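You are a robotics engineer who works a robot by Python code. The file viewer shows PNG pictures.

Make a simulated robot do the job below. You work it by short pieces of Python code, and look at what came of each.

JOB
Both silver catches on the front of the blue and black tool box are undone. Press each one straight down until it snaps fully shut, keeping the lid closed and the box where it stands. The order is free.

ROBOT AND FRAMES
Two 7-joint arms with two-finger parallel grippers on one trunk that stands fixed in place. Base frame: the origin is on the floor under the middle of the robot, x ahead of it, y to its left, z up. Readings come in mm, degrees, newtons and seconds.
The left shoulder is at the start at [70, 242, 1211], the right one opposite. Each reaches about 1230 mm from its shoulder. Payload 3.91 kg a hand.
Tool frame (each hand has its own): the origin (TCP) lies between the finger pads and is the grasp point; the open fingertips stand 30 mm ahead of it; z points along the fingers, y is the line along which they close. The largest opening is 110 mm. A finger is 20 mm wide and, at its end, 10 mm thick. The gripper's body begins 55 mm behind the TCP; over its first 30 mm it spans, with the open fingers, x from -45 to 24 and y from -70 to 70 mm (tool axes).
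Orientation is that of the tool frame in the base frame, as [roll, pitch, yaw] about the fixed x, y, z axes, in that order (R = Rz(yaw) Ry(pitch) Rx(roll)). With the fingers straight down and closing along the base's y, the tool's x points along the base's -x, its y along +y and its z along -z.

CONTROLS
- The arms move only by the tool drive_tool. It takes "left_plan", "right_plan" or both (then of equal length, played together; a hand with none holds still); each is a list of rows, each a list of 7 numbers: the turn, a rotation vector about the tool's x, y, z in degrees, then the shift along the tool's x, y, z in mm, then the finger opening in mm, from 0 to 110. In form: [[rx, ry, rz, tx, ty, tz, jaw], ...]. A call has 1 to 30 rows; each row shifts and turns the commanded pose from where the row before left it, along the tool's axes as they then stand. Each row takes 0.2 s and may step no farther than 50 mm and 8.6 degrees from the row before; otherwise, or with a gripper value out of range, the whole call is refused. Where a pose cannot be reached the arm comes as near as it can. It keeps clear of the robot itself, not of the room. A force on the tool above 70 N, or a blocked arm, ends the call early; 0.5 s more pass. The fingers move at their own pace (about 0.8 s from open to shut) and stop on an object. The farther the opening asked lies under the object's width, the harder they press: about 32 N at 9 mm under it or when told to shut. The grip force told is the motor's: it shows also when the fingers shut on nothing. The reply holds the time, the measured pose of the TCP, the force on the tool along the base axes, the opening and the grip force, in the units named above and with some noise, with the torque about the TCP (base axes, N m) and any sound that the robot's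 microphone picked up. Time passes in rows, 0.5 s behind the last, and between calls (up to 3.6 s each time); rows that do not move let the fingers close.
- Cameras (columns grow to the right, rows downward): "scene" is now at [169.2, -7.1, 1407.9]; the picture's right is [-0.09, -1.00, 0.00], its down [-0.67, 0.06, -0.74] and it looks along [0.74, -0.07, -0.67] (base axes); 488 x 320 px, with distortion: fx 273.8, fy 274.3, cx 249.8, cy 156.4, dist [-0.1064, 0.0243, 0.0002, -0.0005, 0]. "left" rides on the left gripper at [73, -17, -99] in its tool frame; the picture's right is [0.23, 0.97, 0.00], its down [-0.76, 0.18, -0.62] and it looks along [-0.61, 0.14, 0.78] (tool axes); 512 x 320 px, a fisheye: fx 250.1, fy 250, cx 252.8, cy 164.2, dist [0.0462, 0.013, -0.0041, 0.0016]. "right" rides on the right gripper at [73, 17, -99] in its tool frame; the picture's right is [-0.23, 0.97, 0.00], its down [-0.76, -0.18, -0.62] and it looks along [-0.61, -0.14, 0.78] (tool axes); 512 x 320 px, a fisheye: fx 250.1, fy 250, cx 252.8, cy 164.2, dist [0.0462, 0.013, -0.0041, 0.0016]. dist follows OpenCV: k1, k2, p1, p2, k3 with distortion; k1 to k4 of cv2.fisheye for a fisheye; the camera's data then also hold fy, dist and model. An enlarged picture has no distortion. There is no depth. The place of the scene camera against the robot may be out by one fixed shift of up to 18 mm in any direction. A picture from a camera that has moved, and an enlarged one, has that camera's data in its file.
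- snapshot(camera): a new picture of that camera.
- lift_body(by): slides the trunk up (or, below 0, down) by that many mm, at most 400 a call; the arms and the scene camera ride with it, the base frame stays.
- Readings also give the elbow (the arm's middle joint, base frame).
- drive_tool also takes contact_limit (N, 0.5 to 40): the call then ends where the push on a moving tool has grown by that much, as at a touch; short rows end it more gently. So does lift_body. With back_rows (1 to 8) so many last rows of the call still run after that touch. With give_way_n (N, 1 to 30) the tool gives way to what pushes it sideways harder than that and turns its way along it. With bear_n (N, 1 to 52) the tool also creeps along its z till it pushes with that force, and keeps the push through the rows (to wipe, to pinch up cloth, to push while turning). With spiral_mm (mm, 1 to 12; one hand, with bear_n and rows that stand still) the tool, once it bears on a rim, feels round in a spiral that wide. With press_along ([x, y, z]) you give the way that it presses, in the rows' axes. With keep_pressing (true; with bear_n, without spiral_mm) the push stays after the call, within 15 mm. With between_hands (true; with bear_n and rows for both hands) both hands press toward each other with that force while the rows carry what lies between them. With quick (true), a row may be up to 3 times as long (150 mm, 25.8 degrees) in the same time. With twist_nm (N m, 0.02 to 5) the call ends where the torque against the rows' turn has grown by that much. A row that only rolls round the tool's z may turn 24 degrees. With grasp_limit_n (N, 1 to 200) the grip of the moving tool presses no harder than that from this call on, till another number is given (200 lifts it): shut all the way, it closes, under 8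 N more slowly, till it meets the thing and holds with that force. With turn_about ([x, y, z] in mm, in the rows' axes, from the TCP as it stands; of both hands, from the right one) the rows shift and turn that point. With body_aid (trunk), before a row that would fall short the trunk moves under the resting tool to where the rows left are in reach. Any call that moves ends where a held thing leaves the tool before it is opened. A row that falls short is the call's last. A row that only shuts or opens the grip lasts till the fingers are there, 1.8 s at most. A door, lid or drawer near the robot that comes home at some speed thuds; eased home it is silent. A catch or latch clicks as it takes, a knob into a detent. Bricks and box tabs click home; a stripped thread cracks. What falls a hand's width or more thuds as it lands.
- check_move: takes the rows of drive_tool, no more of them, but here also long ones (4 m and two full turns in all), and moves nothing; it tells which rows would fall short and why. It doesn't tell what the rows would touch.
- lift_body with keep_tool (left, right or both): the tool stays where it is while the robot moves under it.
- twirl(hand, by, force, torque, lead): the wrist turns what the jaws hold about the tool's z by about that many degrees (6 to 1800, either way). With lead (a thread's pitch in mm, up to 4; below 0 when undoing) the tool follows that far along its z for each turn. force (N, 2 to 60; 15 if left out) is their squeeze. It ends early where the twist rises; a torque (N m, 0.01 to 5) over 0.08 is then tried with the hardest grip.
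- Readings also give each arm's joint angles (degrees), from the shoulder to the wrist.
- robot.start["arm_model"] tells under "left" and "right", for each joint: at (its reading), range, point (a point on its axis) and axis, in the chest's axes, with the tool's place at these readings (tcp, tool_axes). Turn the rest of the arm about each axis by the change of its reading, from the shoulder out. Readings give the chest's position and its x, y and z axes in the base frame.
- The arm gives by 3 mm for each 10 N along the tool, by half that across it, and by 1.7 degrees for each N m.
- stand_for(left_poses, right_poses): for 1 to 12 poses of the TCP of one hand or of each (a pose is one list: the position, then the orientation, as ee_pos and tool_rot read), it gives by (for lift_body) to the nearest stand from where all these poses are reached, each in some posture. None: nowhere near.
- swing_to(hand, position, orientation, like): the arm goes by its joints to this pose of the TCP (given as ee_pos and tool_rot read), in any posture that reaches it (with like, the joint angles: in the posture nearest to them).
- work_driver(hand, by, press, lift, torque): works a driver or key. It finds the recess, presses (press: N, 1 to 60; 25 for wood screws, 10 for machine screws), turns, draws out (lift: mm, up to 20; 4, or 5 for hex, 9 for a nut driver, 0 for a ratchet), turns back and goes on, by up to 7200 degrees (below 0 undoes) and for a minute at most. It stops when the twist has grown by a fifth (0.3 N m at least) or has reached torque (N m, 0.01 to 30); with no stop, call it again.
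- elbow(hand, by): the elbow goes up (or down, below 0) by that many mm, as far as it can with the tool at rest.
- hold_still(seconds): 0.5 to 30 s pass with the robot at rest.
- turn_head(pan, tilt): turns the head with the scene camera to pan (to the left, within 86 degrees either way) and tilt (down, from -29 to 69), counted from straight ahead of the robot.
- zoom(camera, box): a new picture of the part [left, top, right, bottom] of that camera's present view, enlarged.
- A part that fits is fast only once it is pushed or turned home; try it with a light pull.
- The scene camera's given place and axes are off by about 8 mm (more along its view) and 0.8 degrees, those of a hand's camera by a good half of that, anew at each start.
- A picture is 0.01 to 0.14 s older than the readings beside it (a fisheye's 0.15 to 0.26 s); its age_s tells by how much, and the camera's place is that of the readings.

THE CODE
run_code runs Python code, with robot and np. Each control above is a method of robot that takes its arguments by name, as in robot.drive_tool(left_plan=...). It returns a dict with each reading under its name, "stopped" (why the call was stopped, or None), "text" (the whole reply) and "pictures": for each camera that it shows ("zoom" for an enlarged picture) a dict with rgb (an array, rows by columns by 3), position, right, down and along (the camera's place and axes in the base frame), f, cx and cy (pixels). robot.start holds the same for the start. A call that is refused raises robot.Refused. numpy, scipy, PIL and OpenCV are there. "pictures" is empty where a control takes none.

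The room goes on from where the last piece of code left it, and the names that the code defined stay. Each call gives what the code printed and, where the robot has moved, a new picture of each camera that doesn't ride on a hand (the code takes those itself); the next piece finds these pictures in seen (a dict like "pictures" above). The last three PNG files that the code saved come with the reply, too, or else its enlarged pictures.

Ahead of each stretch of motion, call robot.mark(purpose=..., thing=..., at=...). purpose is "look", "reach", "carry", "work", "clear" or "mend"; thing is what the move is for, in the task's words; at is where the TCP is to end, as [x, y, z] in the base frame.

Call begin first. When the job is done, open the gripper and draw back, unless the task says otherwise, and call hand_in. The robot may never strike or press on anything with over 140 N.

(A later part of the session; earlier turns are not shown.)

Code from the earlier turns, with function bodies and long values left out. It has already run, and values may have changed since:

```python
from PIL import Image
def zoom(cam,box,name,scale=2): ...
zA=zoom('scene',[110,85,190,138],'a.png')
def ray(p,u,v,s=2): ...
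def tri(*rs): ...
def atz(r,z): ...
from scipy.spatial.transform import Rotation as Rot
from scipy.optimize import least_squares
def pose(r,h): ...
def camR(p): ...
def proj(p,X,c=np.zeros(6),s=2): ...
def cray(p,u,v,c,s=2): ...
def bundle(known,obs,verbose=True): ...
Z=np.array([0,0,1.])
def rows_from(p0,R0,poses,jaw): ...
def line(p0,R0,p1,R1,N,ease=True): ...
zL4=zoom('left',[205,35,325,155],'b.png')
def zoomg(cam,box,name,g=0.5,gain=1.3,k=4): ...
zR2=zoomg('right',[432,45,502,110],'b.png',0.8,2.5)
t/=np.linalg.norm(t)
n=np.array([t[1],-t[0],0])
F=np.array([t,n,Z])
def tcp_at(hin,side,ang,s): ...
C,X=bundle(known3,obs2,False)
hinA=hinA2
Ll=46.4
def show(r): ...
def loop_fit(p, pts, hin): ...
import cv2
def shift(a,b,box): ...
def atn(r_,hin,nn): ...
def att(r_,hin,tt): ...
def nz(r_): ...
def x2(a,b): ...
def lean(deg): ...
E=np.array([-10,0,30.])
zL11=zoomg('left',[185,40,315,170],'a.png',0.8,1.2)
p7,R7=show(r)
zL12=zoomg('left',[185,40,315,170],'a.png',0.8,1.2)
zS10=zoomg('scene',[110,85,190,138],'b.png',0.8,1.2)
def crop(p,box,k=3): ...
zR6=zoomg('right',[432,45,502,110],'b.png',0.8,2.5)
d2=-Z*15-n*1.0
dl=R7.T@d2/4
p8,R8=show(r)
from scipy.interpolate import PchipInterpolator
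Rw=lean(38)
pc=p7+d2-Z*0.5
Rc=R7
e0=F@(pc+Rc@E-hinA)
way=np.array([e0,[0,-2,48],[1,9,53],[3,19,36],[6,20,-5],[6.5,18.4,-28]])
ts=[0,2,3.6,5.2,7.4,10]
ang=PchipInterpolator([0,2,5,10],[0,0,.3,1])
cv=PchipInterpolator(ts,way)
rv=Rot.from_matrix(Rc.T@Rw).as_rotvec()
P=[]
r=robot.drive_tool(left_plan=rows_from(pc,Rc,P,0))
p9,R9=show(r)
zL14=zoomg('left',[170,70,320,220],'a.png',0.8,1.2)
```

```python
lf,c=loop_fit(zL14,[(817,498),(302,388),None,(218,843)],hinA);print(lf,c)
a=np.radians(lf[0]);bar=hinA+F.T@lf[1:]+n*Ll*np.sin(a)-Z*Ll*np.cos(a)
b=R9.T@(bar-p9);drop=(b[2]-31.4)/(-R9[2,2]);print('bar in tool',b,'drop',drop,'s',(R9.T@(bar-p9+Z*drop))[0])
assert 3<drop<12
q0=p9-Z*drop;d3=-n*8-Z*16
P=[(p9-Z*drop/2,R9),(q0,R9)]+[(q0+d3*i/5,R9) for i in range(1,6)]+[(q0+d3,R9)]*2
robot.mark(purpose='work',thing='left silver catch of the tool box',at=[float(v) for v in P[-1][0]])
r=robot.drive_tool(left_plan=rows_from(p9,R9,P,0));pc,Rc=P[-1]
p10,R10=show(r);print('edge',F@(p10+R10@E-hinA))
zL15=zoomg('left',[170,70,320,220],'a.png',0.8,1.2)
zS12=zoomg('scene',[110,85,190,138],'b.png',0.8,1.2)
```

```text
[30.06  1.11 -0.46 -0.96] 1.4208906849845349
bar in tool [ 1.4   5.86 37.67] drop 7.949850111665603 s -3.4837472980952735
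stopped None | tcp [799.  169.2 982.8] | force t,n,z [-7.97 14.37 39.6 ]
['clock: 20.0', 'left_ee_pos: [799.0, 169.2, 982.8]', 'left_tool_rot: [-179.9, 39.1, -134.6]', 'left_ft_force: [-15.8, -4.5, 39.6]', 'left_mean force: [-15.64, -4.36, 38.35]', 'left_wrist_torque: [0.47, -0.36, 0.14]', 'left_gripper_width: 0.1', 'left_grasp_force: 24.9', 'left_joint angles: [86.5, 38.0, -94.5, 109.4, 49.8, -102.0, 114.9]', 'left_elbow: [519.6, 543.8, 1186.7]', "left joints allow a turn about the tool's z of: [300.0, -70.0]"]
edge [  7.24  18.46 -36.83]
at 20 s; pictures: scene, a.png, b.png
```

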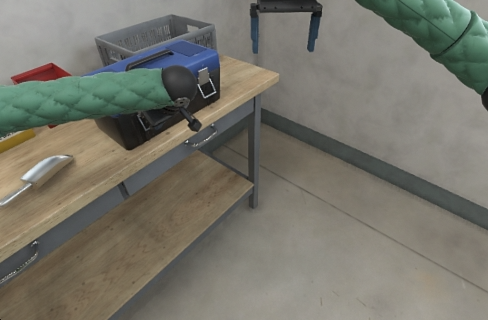

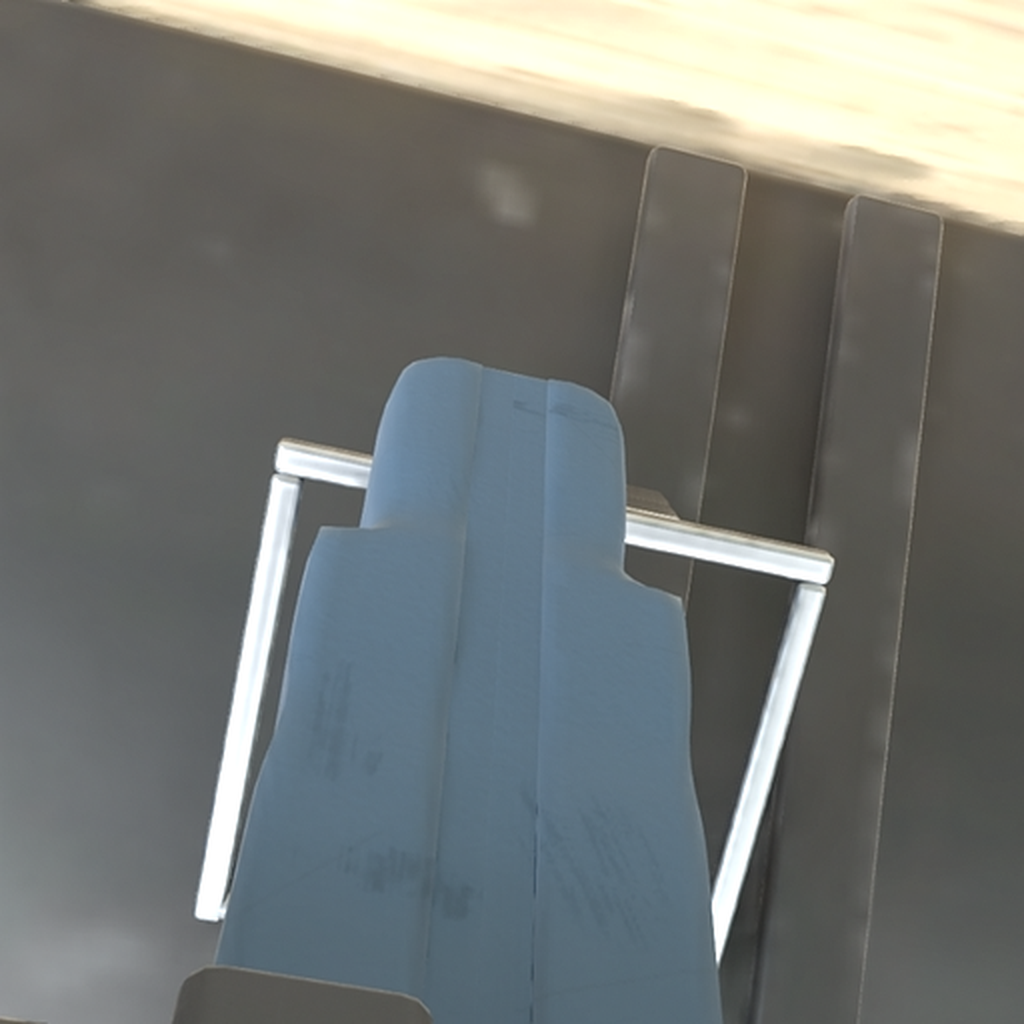

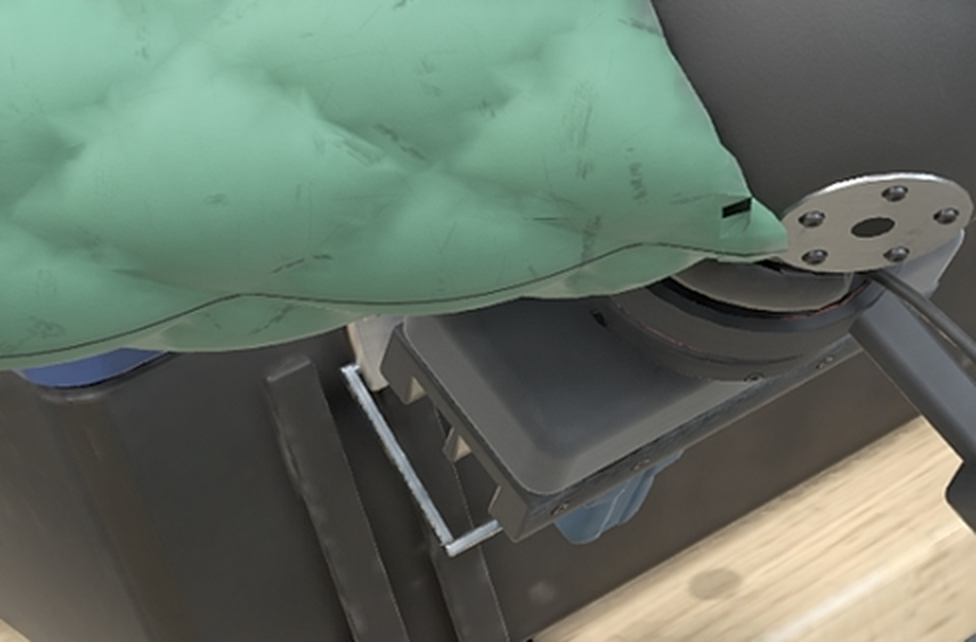

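```python
print(loop_fit(zL15,[(813,567),(293,457),None,(208,910)],hinA))
def shift2(a,b,box,g):
    x0,y0,x1,y1=[v//2 for v in box]
    f=lambda p:cv2.GaussianBlur(cv2.cvtColor(p['rgb'],cv2.COLOR_RGB2GRAY).astype(np.float32),(0,0),1)
    T=f(a)[y0:y1,x0:x1];W=np.array([[1,0,x0+g[0]/2],[0,1,y0+g[1]/2]],np.float32)
    cc,W=cv2.findTransformECC(T,f(b),W,cv2.MOTION_TRANSLATION,(3,200,1e-6),None,1)
    return (W[:,2]-[x0,y0])*2,cc
pts={'tl':((817,498),(-4,69),23.2),'tr':((302,388),(-9,69),23.2),'hr':((214,846),(-10,67),0),'r2a':((655,110),(0,40),-1.2),'r2b':((742,128),(2,40),-1.2),'r1a':((850,160),(4,40),-1.2),'r1b':((936,177),(4,40),-1.2),'spot':((512,155),(-3,41),-8),'spot2':((738,373),(0,43),-6)}
h14=hinA+F.T@lf[1:];Xs={};U={}
for k,(uv,g,nn) in pts.items():
    w=16 if k=='hr' else 36 if k=='spot' else 24
    s_,cc=shift2(zL14,zL15,(uv[0]-w,uv[1]-w,uv[0]+w,uv[1]+w),g);U[k]=np.array(uv)+s_;Xs[k]=atn(cray(zL14,*uv,C[1]),h14,nn);print(k,s_,round(cc,3))
def rs(x,keys): return np.concatenate([proj(zL15,Xs[k],C[1]+x)-U[k] for k in keys])
s=least_squares(lambda x:np.r_[rs(x,list(pts)),x*.1],np.zeros(6));print(s.x);print(dict(zip(pts,rs(s.x,list(pts)).reshape(-1,2))))
```

```text
(array([29.01, -0.08, -1.36, -1.67]), np.float64(1.3299421793007156))
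tl [-1.93 69.04] 0.989
tr [-10.17  70.97] 0.994
hr [-8.57 66.01] 0.999
r2a [ 0.85 36.26] 0.986
r2b [ 0.47 34.75] 0.986
r1a [ 4.04 36.44] 0.989
r1b [ 4.34 34.89] 0.992
spot [-3.55 40.  ] 0.996
spot2 [-0.99 45.24] 0.948
[-0.53 -1.33 -1.21 -0.67 -0.22  0.34]
{'tl': array([-0.04, -0.89]), 'tr': array([-0.76,  0.62]), 'hr': array([0.68, 0.32]), 'r2a': array([-1.58,  0.7 ]), 'r2b': array([0.72, 1.89]), 'r1a': array([-0.59,  0.25]), 'r1b': array([0.94, 1.44]), 'spot': array([-0.01, -3.05]), 'spot2': array([ 0.77, -1.3 ])}
at 20 s; pictures: none, as the robot has not moved
```

```python
h=hinA+F.T@np.array([0.8,-0.8,-1.0])
G=np.array([-3.5,0,24.5])
def barpos(h,ang):
    a=np.radians(ang);return h+n*Ll*np.sin(a)-Z*Ll*np.cos(a)
g0=barpos(h,30)-Rw@G
up=g0-Rw[:,2]*11
P=[((pc+q0)/2,Rw),(q0-Rw[:,2]*2,Rw),((q0-Rw[:,2]*5+up)/2,Rw),(up,Rw),(up,Rw),(up+(g0-up)*.1,Rw),(up+(g0-up)*.3,Rw),(up+(g0-up)*.7,Rw),(g0,Rw)]
J=[0,0,66,66,66,66,66,66,66]
robot.mark(purpose='mend',thing='left silver catch of the tool box',at=[float(v) for v in g0])
r=robot.drive_tool(left_plan=rows_from(pc,Rc,P,J));pc,Rc=P[-1]
p11,R11=show(r);print('grip point',F@(p11+R11@G-h))
zL16=zoomg('left',[150,60,350,220],'a.png',0.8,1.2)
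```

```text
stopped None | tcp [798.5 176.3 977.5] | force t,n,z [ 0.28 -0.57  0.1 ]
['clock: 22.1', 'left_ee_pos: [798.5, 176.3, 977.5]', 'left_tool_rot: [179.9, 37.9, -135.2]', 'left_ft_force: [0.6, 0.2, 0.1]', 'left_wrist_torque: [0.04, -0.02, 0.02]', 'left_gripper_width: 65.8', 'left_grasp_force: 0.1', 'left_joint angles: [86.6, 39.1, -94.6, 110.5, 50.5, -101.5, 114.8]', 'left_elbow: [514.1, 556.3, 1185.2]', "left joints allow a turn about the tool's z of: [300.0, -70.0]"]
grip point [  1.23  23.47 -41.33]
at 22 s; pictures: scene, a.png
```

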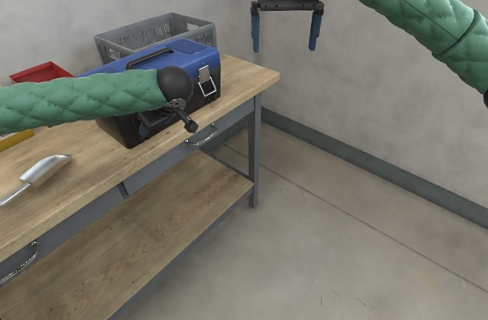

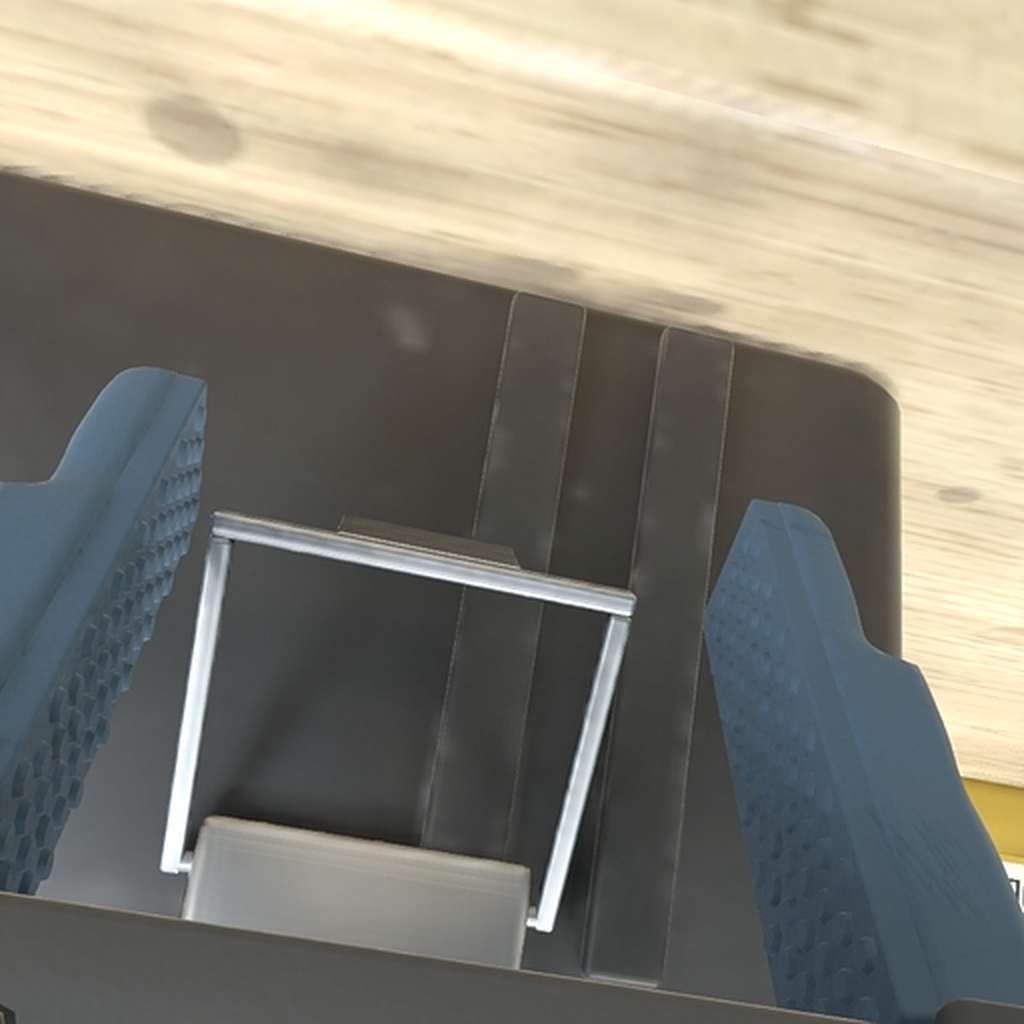

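```python
lf,c=loop_fit(zL16,[(622,602),(223,526),(543,923),(171,863)],hinA);print(lf,c)
h=hinA+F.T@lf[1:];G=R11.T@(barpos(h,lf[0])-p11);print(G)
assert abs(G[1])<4
Gc=G*[1,0,1];g0=barpos(h,lf[0])-R11@Gc
robot.mark(purpose='mend',thing='left silver catch of the tool box',at=[float(v) for v in barpos(h,70)-R11@Gc])
r=robot.drive_tool(left_plan=rows_from(p11,R11,[(g0,R11),(g0,R11)],[60,0]),grasp_limit_n=5)
p12,R12=show(r)
P=[(barpos(h,a)-R11@Gc,R11) for a in (33,37,42,48,55,62,70)]
r=robot.drive_tool(left_plan=rows_from(g0,R11,P,0),contact_limit=4);pc,Rc=P[-1]
p13,R13=show(r);print('grip point',F@(p13+R13@Gc-h))
zL17=zoomg('left',[150,60,350,220],'a.png',0.8,1.2)
zS13=zoomg('scene',[110,85,190,138],'b.png',0.8,1.2)
```

```text
[29.92  4.51 -2.75 -0.84] 4.692267902700122
[-6.08 -2.48 24.89]
stopped None | tcp [800.  175.3 975.8] | force t,n,z [ 0.92 -0.5   0.6 ]
['clock: 23.4', 'left_ee_pos: [800.0, 175.3, 975.8]', 'left_tool_rot: [-179.8, 38.1, -135.0]', 'left_ft_force: [1.0, -0.3, 0.6]', 'left_wrist_torque: [0.05, 0.0, -0.05]', 'left_gripper_width: 54.0', 'left_grasp_force: 3.5', 'left_joint angles: [86.5, 38.8, -94.5, 110.3, 50.2, -101.4, 114.8]', 'left_elbow: [515.6, 553.8, 1186.5]', "left joints allow a turn about the tool's z of: [300.0, -70.0]"]
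stopped None | tcp [ 785.2  161.1 1001.5] | force t,n,z [ 3.82 -0.43  0.2 ]
['clock: 25.4', 'left_ee_pos: [785.2, 161.1, 1001.5]', 'left_tool_rot: [-179.7, 38.1, -135.0]', 'left_ft_force: [3.0, -2.4, 0.2]', 'left_wrist_torque: [0.01, -0.09, -0.01]', 'left_gripper_width: 53.9', 'left_grasp_force: 3.7', 'left_joint angles: [87.5, 38.2, -93.4, 112.2, 51.8, -103.8, 116.0]', 'left_elbow: [517.1, 549.7, 1194.8]', "left joints allow a turn about the tool's z of: [300.0, -70.0]"]
grip point [ -1.    43.24 -16.14]
at 25 s; pictures: scene, a.png, b.png
```

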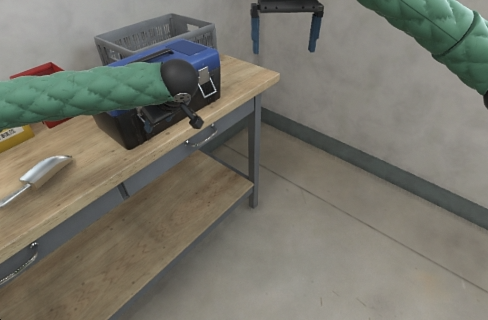

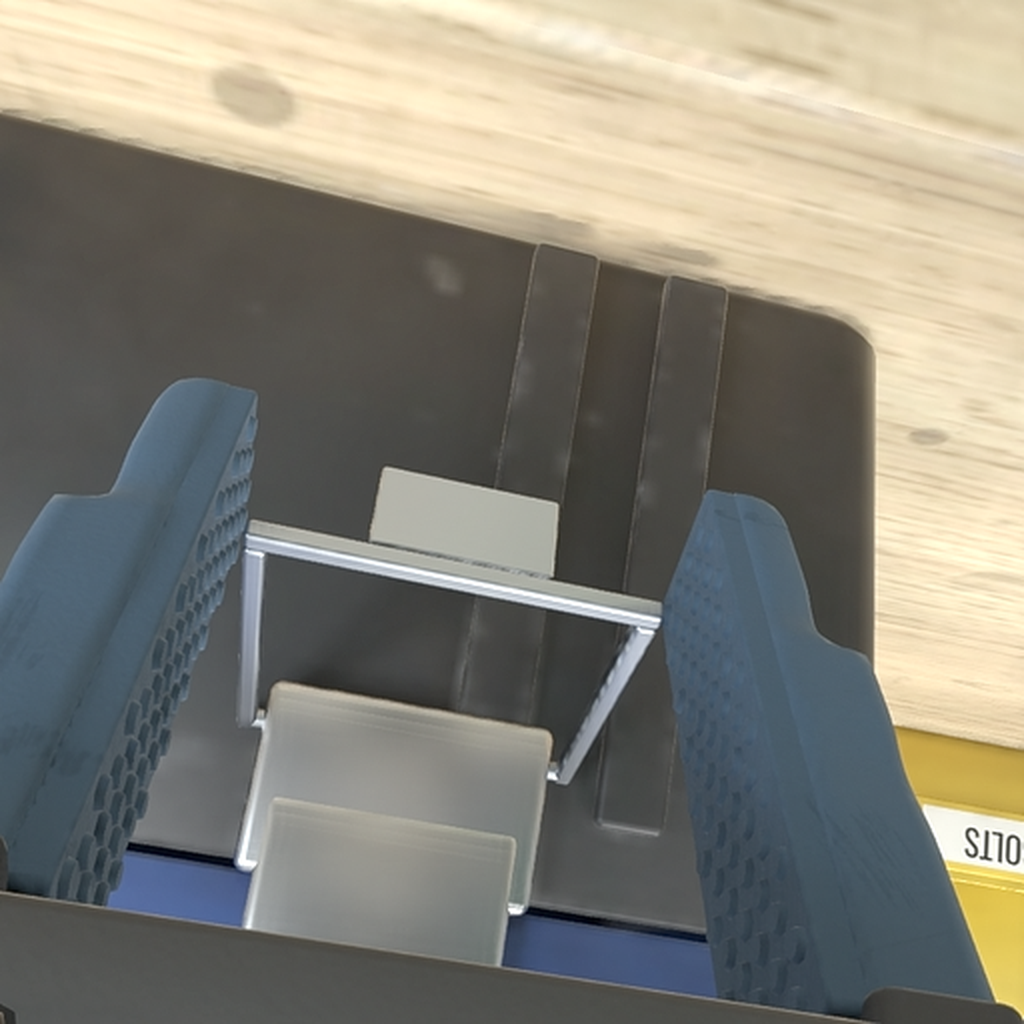

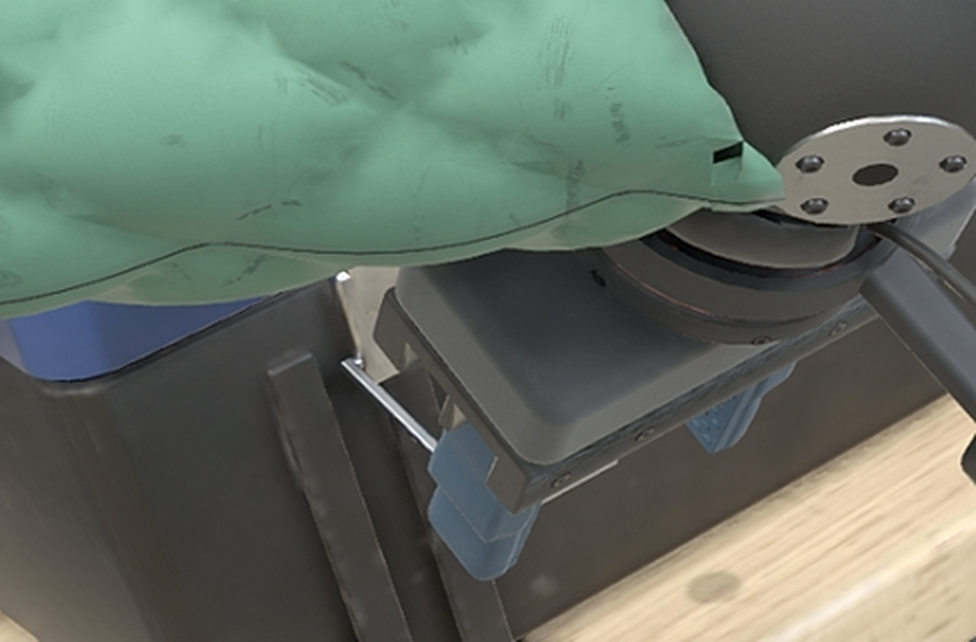

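```python
def loop_fit(p,pts,hin,a0=60):
    def model(x):
        a=np.radians(x[0]);h=hin+F.T@x[1:4];d=n*Ll*np.sin(a)-Z*Ll*np.cos(a)
        return [h+d-t*25.2,h+d+t*25.2,h-t*25.2,h+t*25.2]
    def res(x):
        return np.concatenate([(proj(p,P,C[1])-uv)/2 for P,uv in zip(model(x),pts) if uv is not None]+[x[1:4]/2])
    s=least_squares(res,[a0,0,0,0]);return s.x,s.cost
print(loop_fit(zL17,[(648,614),(258,537),(562,776),(246,718)],h))
h2=h+t*0.7+n*0.7
P=[(barpos(h2,a)-R11@Gc,R11) for a in (77,86,96,106,116,126,136,146,155,162,167,171)]
robot.mark(purpose='work',thing='left silver catch of the tool box',at=[float(v) for v in P[-1][0]])
r=robot.drive_tool(left_plan=rows_from(pc,Rc,P,0),contact_limit=4);pc,Rc=P[-1]
p14,R14=show(r);print('grip point',F@(p14+R14@Gc-h))
zL18=zoomg('left',[150,60,350,220],'a.png',0.8,1.2)
zS14=zoomg('scene',[110,75,190,128],'b.png',0.8,1.2)
zR7=zoomg('right',[440,50,512,115],'c.png',0.8,1.2)
```

```text
(array([69.45, -1.56, -0.65, -1.15]), np.float64(1.6230513024311153))
stopped stopped in row 4 (left hand): the force on the tool changed by as much as was asked; the commanded pose now lies on the row's line, as far along as the tool got | tcp [ 782.3  156.4 1015.4] | force t,n,z [-3.96 -1.41  0.3 ]
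['clock: 26.9', 'left_ee_pos: [782.3, 156.4, 1015.4]', 'left_tool_rot: [-179.9, 38.1, -135.0]', 'left_ft_force: [-1.8, 3.8, 0.3]', 'left_wrist_torque: [0.05, 0.02, 0.03]', 'left_gripper_width: 53.9', 'left_grasp_force: 4.1', 'left_joint angles: [87.9, 38.0, -92.4, 112.5, 52.6, -105.2, 115.8]', 'left_elbow: [517.3, 546.9, 1199.5]', "left joints allow a turn about the tool's z of: [300.0, -60.0]", "stopped in row 4 (left hand): the force on the tool changed by as much as was asked; the commanded pose now lies on the row's line, as far along as the tool got"]
grip point [ 0.19 48.61 -2.24]
at 27 s; pictures: scene, a.png, b.png, c.png
```

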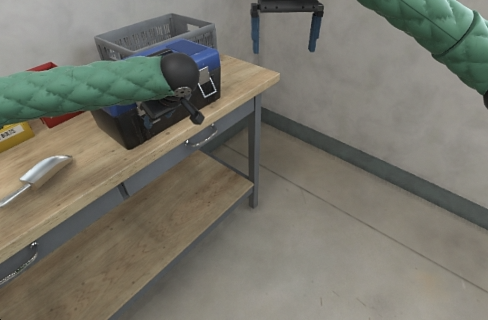

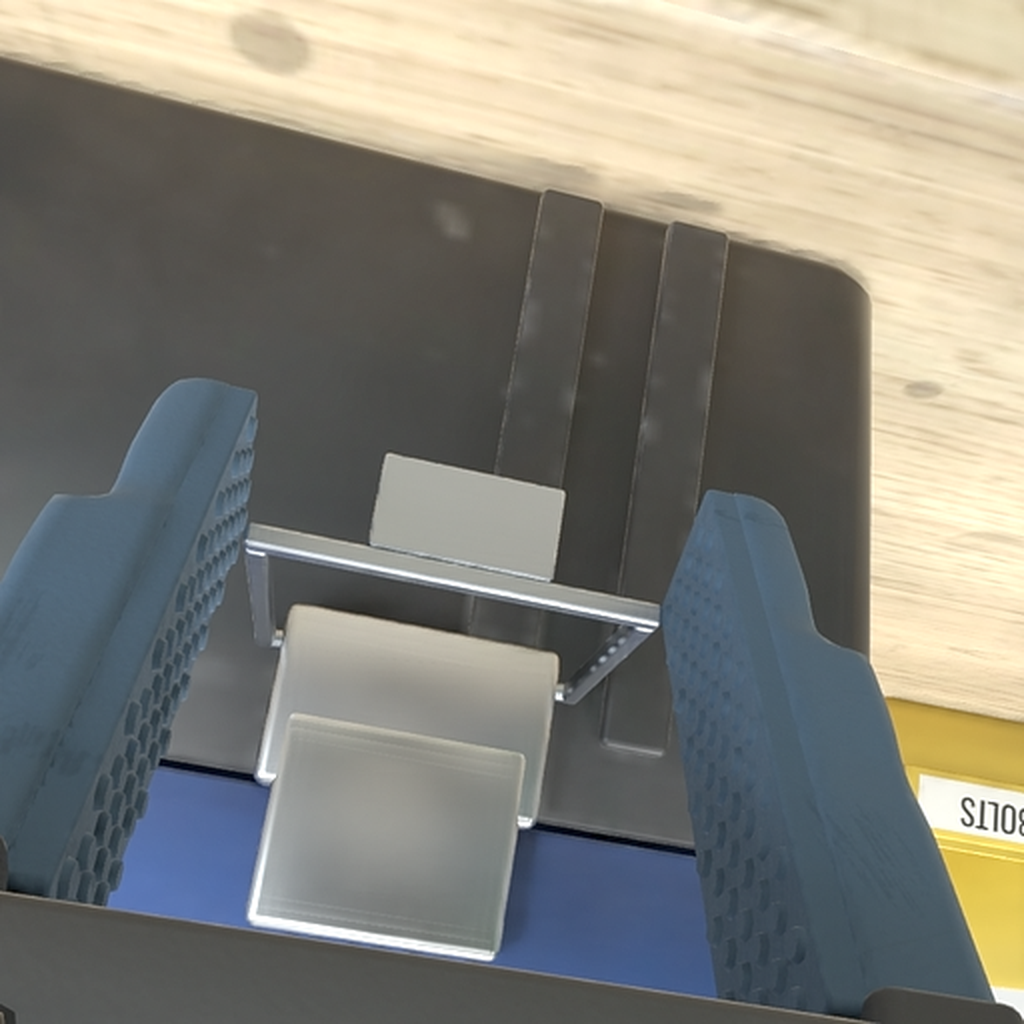

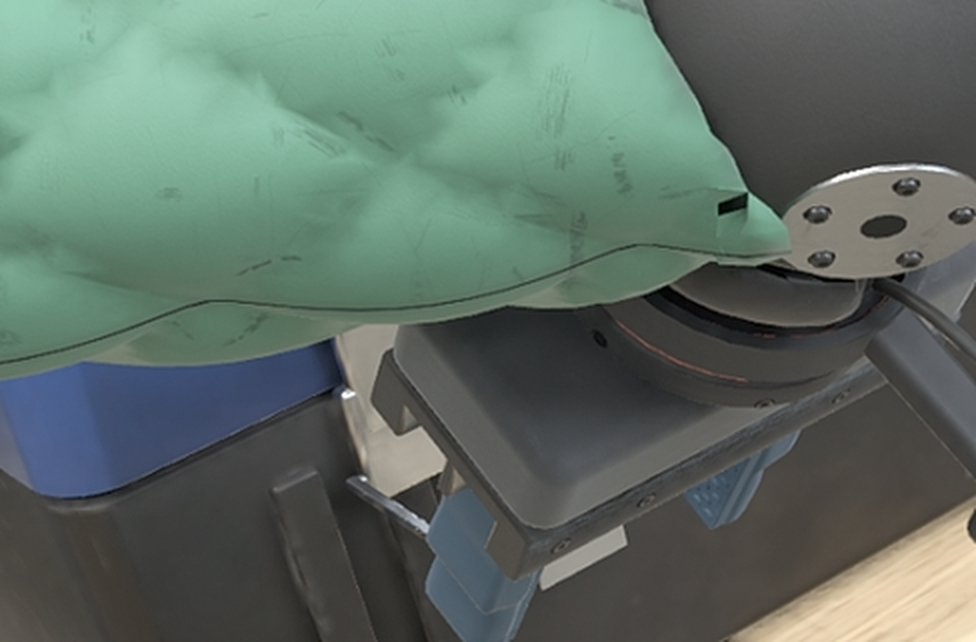

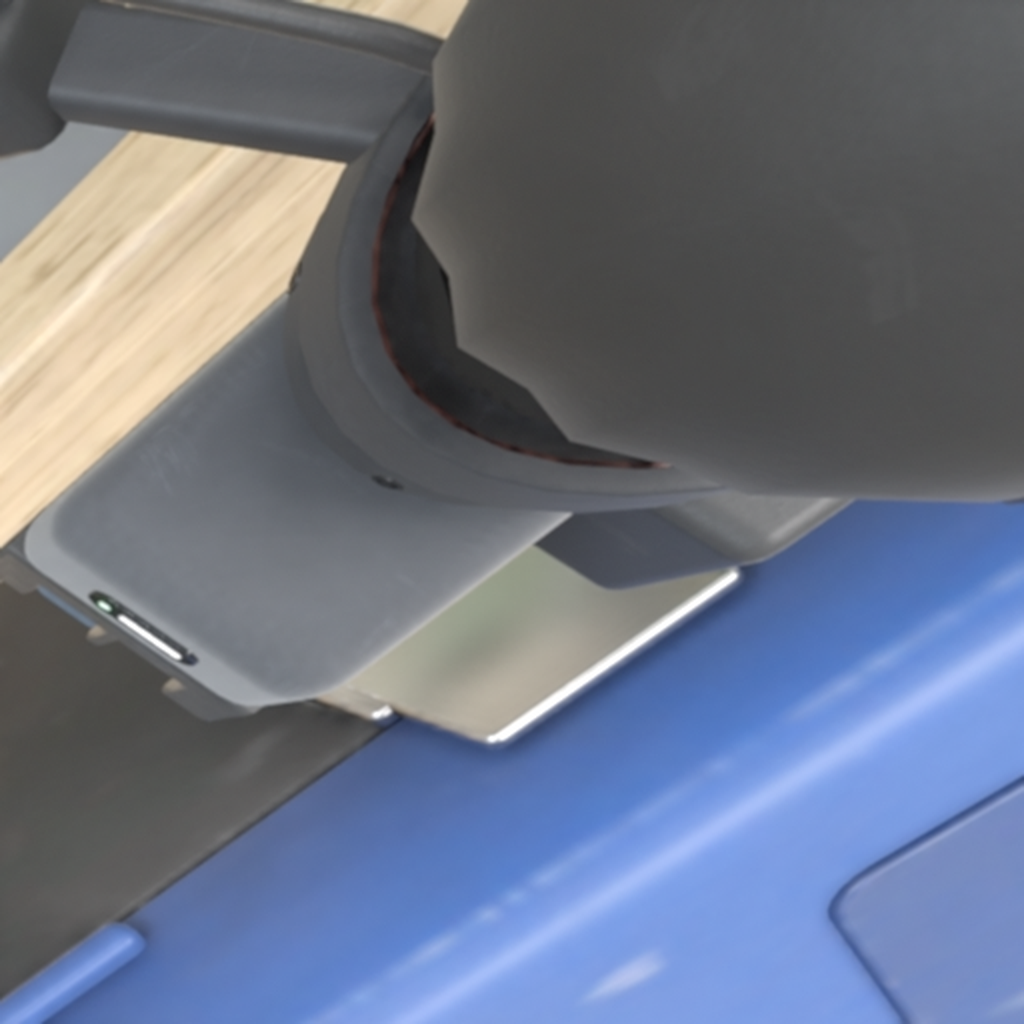

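```python
lf,c=loop_fit(zL18,[(646,616),(258,539),(570,697),(263,640)],h,90);print(lf,c)
h3=h+F.T@lf[1:];print('bar in tool',R14.T@(barpos(h3,lf[0])-p14))
d4=Z*5-t*0.8-n*0.3
r=robot.drive_tool(left_plan=[[0,0,0,*map(float,R14.T@d4),0]]+[[0,0,0,0,0,0,0]]*2)
p15,R15=show(r);print('grip point',F@(p15+R15@Gc-h))
zL19=zoomg('left',[150,60,350,220],'a.png',0.8,1.2)
zS15=zoomg('scene',[110,85,190,138],'b.png',0.8,1.2)
```

```text
[86.92 -0.93 -2.24 -0.31] 2.909113728606522
bar in tool [-9.29  1.12 28.12]
stopped None | tcp [ 780.7  157.6 1021.4] | force t,n,z [ 0.85 -0.85 -0.7 ]
['clock: 27.8', 'left_ee_pos: [780.7, 157.6, 1021.4]', 'left_tool_rot: [-179.8, 38.1, -135.0]', 'left_ft_force: [1.2, 0.0, -0.7]', 'left_mean force: [1.57, 0.32, -0.78]', 'left_wrist_torque: [-0.07, -0.03, -0.02]', 'left_gripper_width: 53.9', 'left_grasp_force: 3.8', 'left_joint angles: [88.1, 38.1, -92.1, 112.7, 52.9, -105.4, 115.6]', 'left_elbow: [518.4, 548.5, 1200.4]', "left joints allow a turn about the tool's z of: [300.0, -60.0]"]
grip point [-1.74 48.9   3.76]
at 28 s; pictures: scene, a.png, b.png
```

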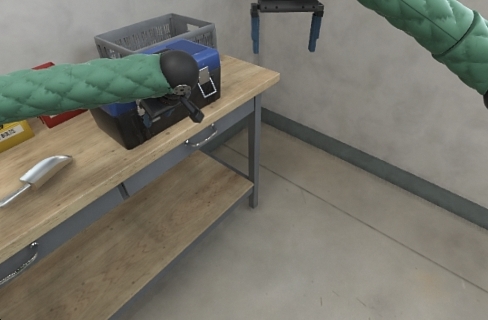

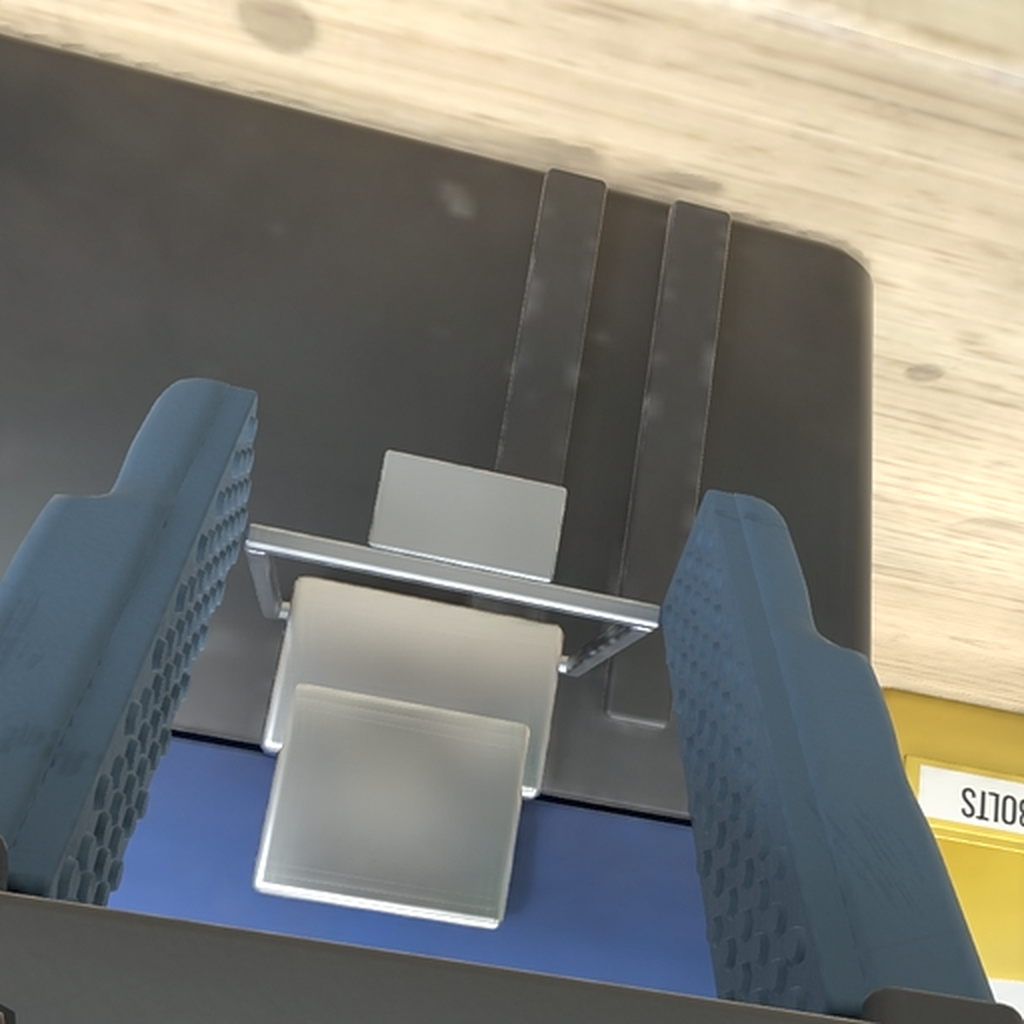

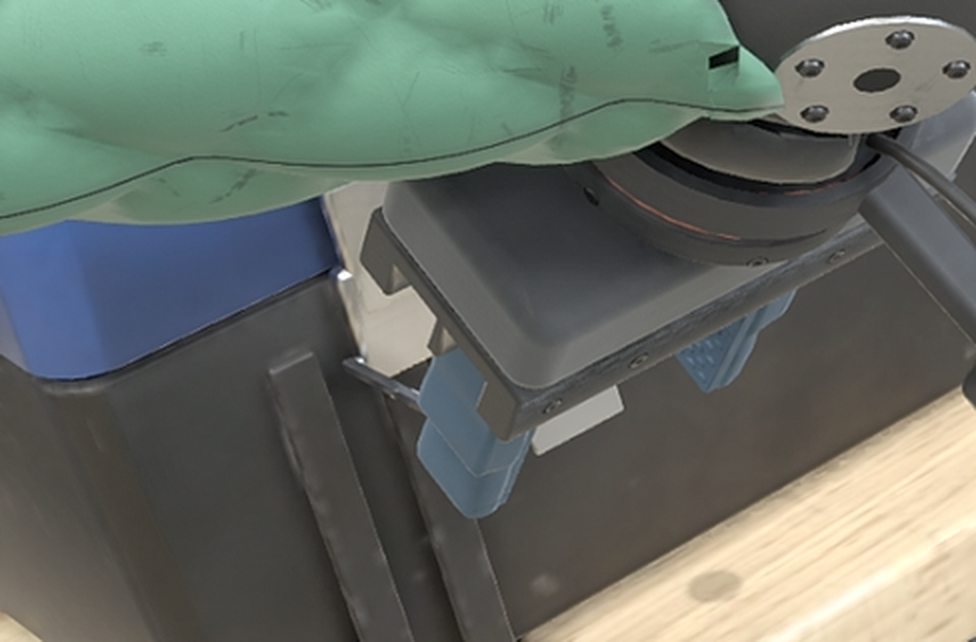

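```python
lf,c=loop_fit(zL19,[(646,616),(258,539),(573,668),(272,612)],h,90);print(lf,c)
a0=lf[0]
P=[(p15+barpos(h,a)-barpos(h,a0)-n*0.4,R11) for a in (101,110,120,130,140,149,157,163,168,172,175)]
r=robot.drive_tool(left_plan=rows_from(p15,R11,P,0),contact_limit=7);pc,Rc=P[-1]
p16,R16=show(r);print('grip point',F@(p16+R16@Gc-h),F@(p16-pc))
zL20=zoomg('left',[150,40,350,200],'a.png',0.8,1.2)
zS16=zoomg('scene',[110,85,190,138],'b.png',0.8,1.2)
zR8=zoomg('right',[440,50,512,115],'c.png',0.8,1.2)
```

```text
[92.99 -1.31 -1.82  1.35] 1.3374160004463653
stopped None | tcp [ 813.2  188.2 1064.5] | force t,n,z [ 2.83 -0.57 -0.9 ]
['clock: 31.1', 'left_ee_pos: [813.2, 188.2, 1064.5]', 'left_tool_rot: [-179.8, 38.1, -135.0]', 'left_ft_force: [2.4, -1.6, -0.9]', 'left_wrist_torque: [-0.01, 0.01, -0.03]', 'left_gripper_width: 53.9', 'left_grasp_force: 4.1', 'left_joint angles: [90.8, 40.0, -90.4, 109.8, 54.6, -104.5, 110.1]', 'left_elbow: [507.9, 560.0, 1224.6]', "left joints allow a turn about the tool's z of: [290.0, -70.0]"]
grip point [-0.47  4.27 46.86] [ 1.27 -1.93 -0.71]
at 31 s; pictures: scene, a.png, b.png, c.png
```

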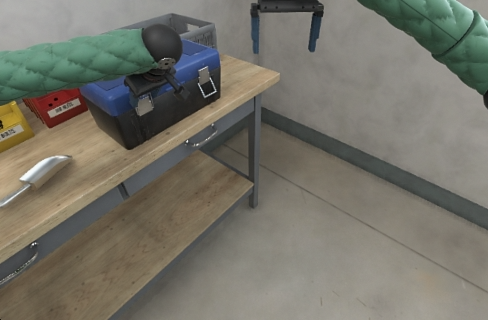

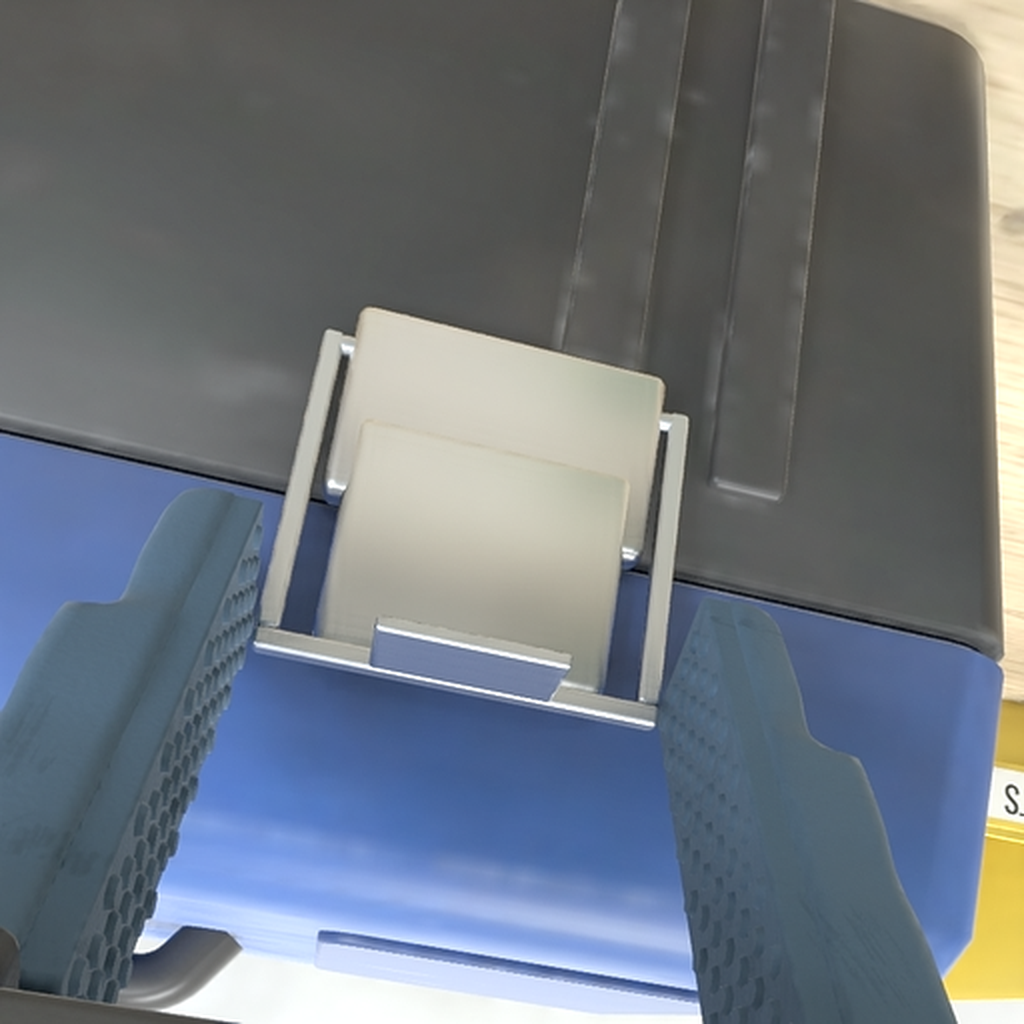

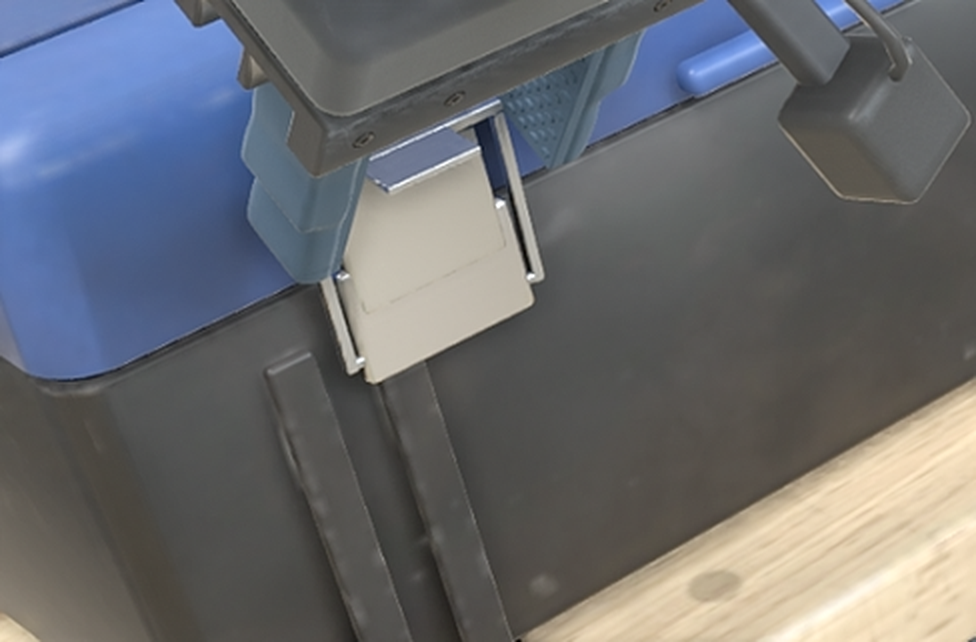

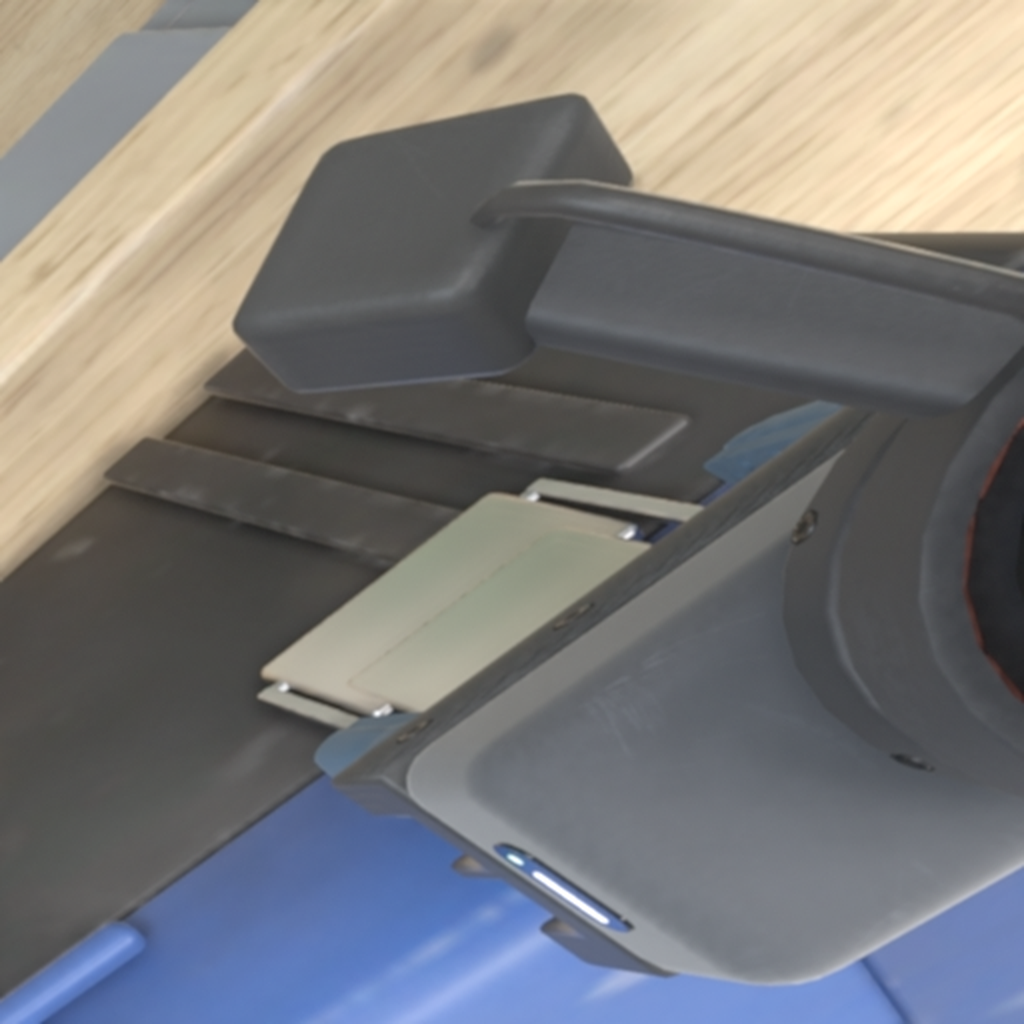

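```python
lf,c=loop_fit(zL20,[(646,714),(268,636),(677,425),(334,342)],h,175);print(lf,c)
h4=h+F.T@lf[1:];print('bar in tool',R16.T@(barpos(h4,lf[0])-p16),'edge',F@(p16+R16@E-h4))
zL21=zoomg('left',[195,110,295,180],'a.png',0.8,1.1)
zS17=zoomg('scene',[128,88,164,118],'b.png',0.8,1.1)
```

```text
[173.91  -1.67  -3.86   0.11] 3.6253994051302554
bar in tool [-8.25  1.21 27.35] edge [ 1.21  1.9  45.14]
at 31 s; pictures: a.png, b.png
```

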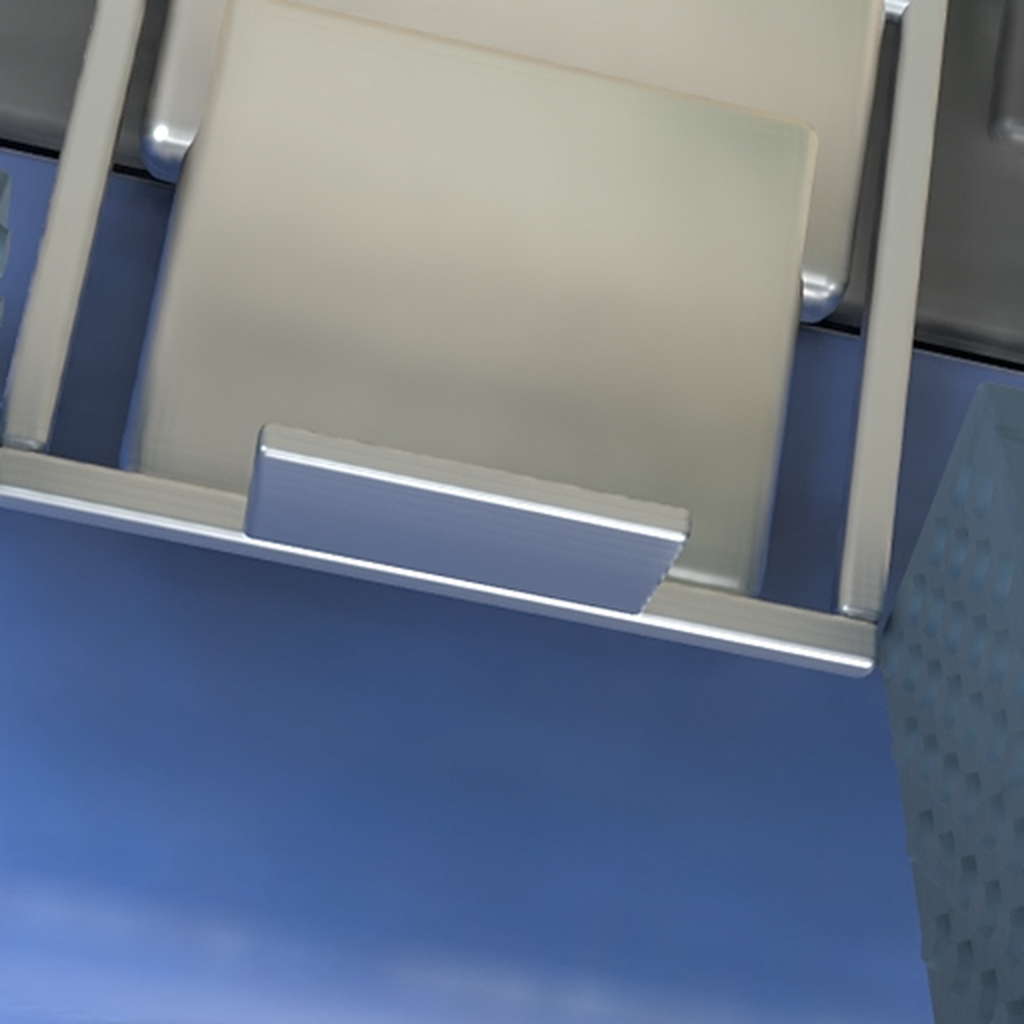

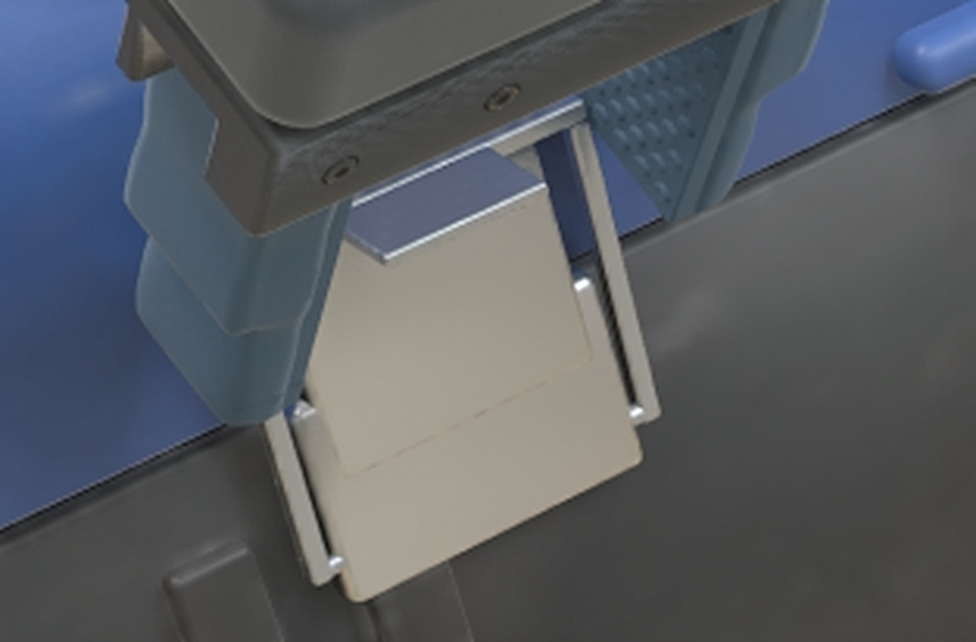

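```python
d5=-n*5+t*0.5
robot.mark(purpose='work',thing='left silver catch of the tool box',at=[float(v) for v in p16+d5])
r=robot.drive_tool(left_plan=[[0,0,0,*map(float,R16.T@d5/2),0]]*2+[[0,0,0,0,0,0,0]]*2)
p17,R17=show(r);print('moved',F@(p17-p16))
zL22=zoomg('left',[150,40,350,200],'a.png',0.8,1.1)
zS18=zoomg('scene',[128,88,164,118],'b.png',0.8,1.1)
zS19=zoomg('scene',[110,85,190,138],'c.png',0.8,1.2)
```

```text
stopped None | tcp [ 813.1  190.9 1065.2] | force t,n,z [-1.06  3.47  0.7 ]
['clock: 31.9', 'left_ee_pos: [813.1, 190.9, 1065.2]', 'left_tool_rot: [-179.9, 38.0, -135.3]', 'left_ft_force: [-3.2, -1.7, 0.7]', 'left_mean force: [-3.07, -1.67, 0.55]', 'left_wrist_torque: [-0.05, 0.03, 0.07]', 'left_gripper_width: 53.9', 'left_grasp_force: 3.7', 'left_joint angles: [90.8, 40.1, -90.4, 109.4, 54.6, -104.3, 109.6]', 'left_elbow: [508.1, 561.1, 1222.0]', "left joints allow a turn about the tool's z of: [290.0, -70.0]", 'heard: click']
moved [-1.98 -1.84  0.7 ]
at 32 s; pictures: scene, a.png, b.png, c.png
```

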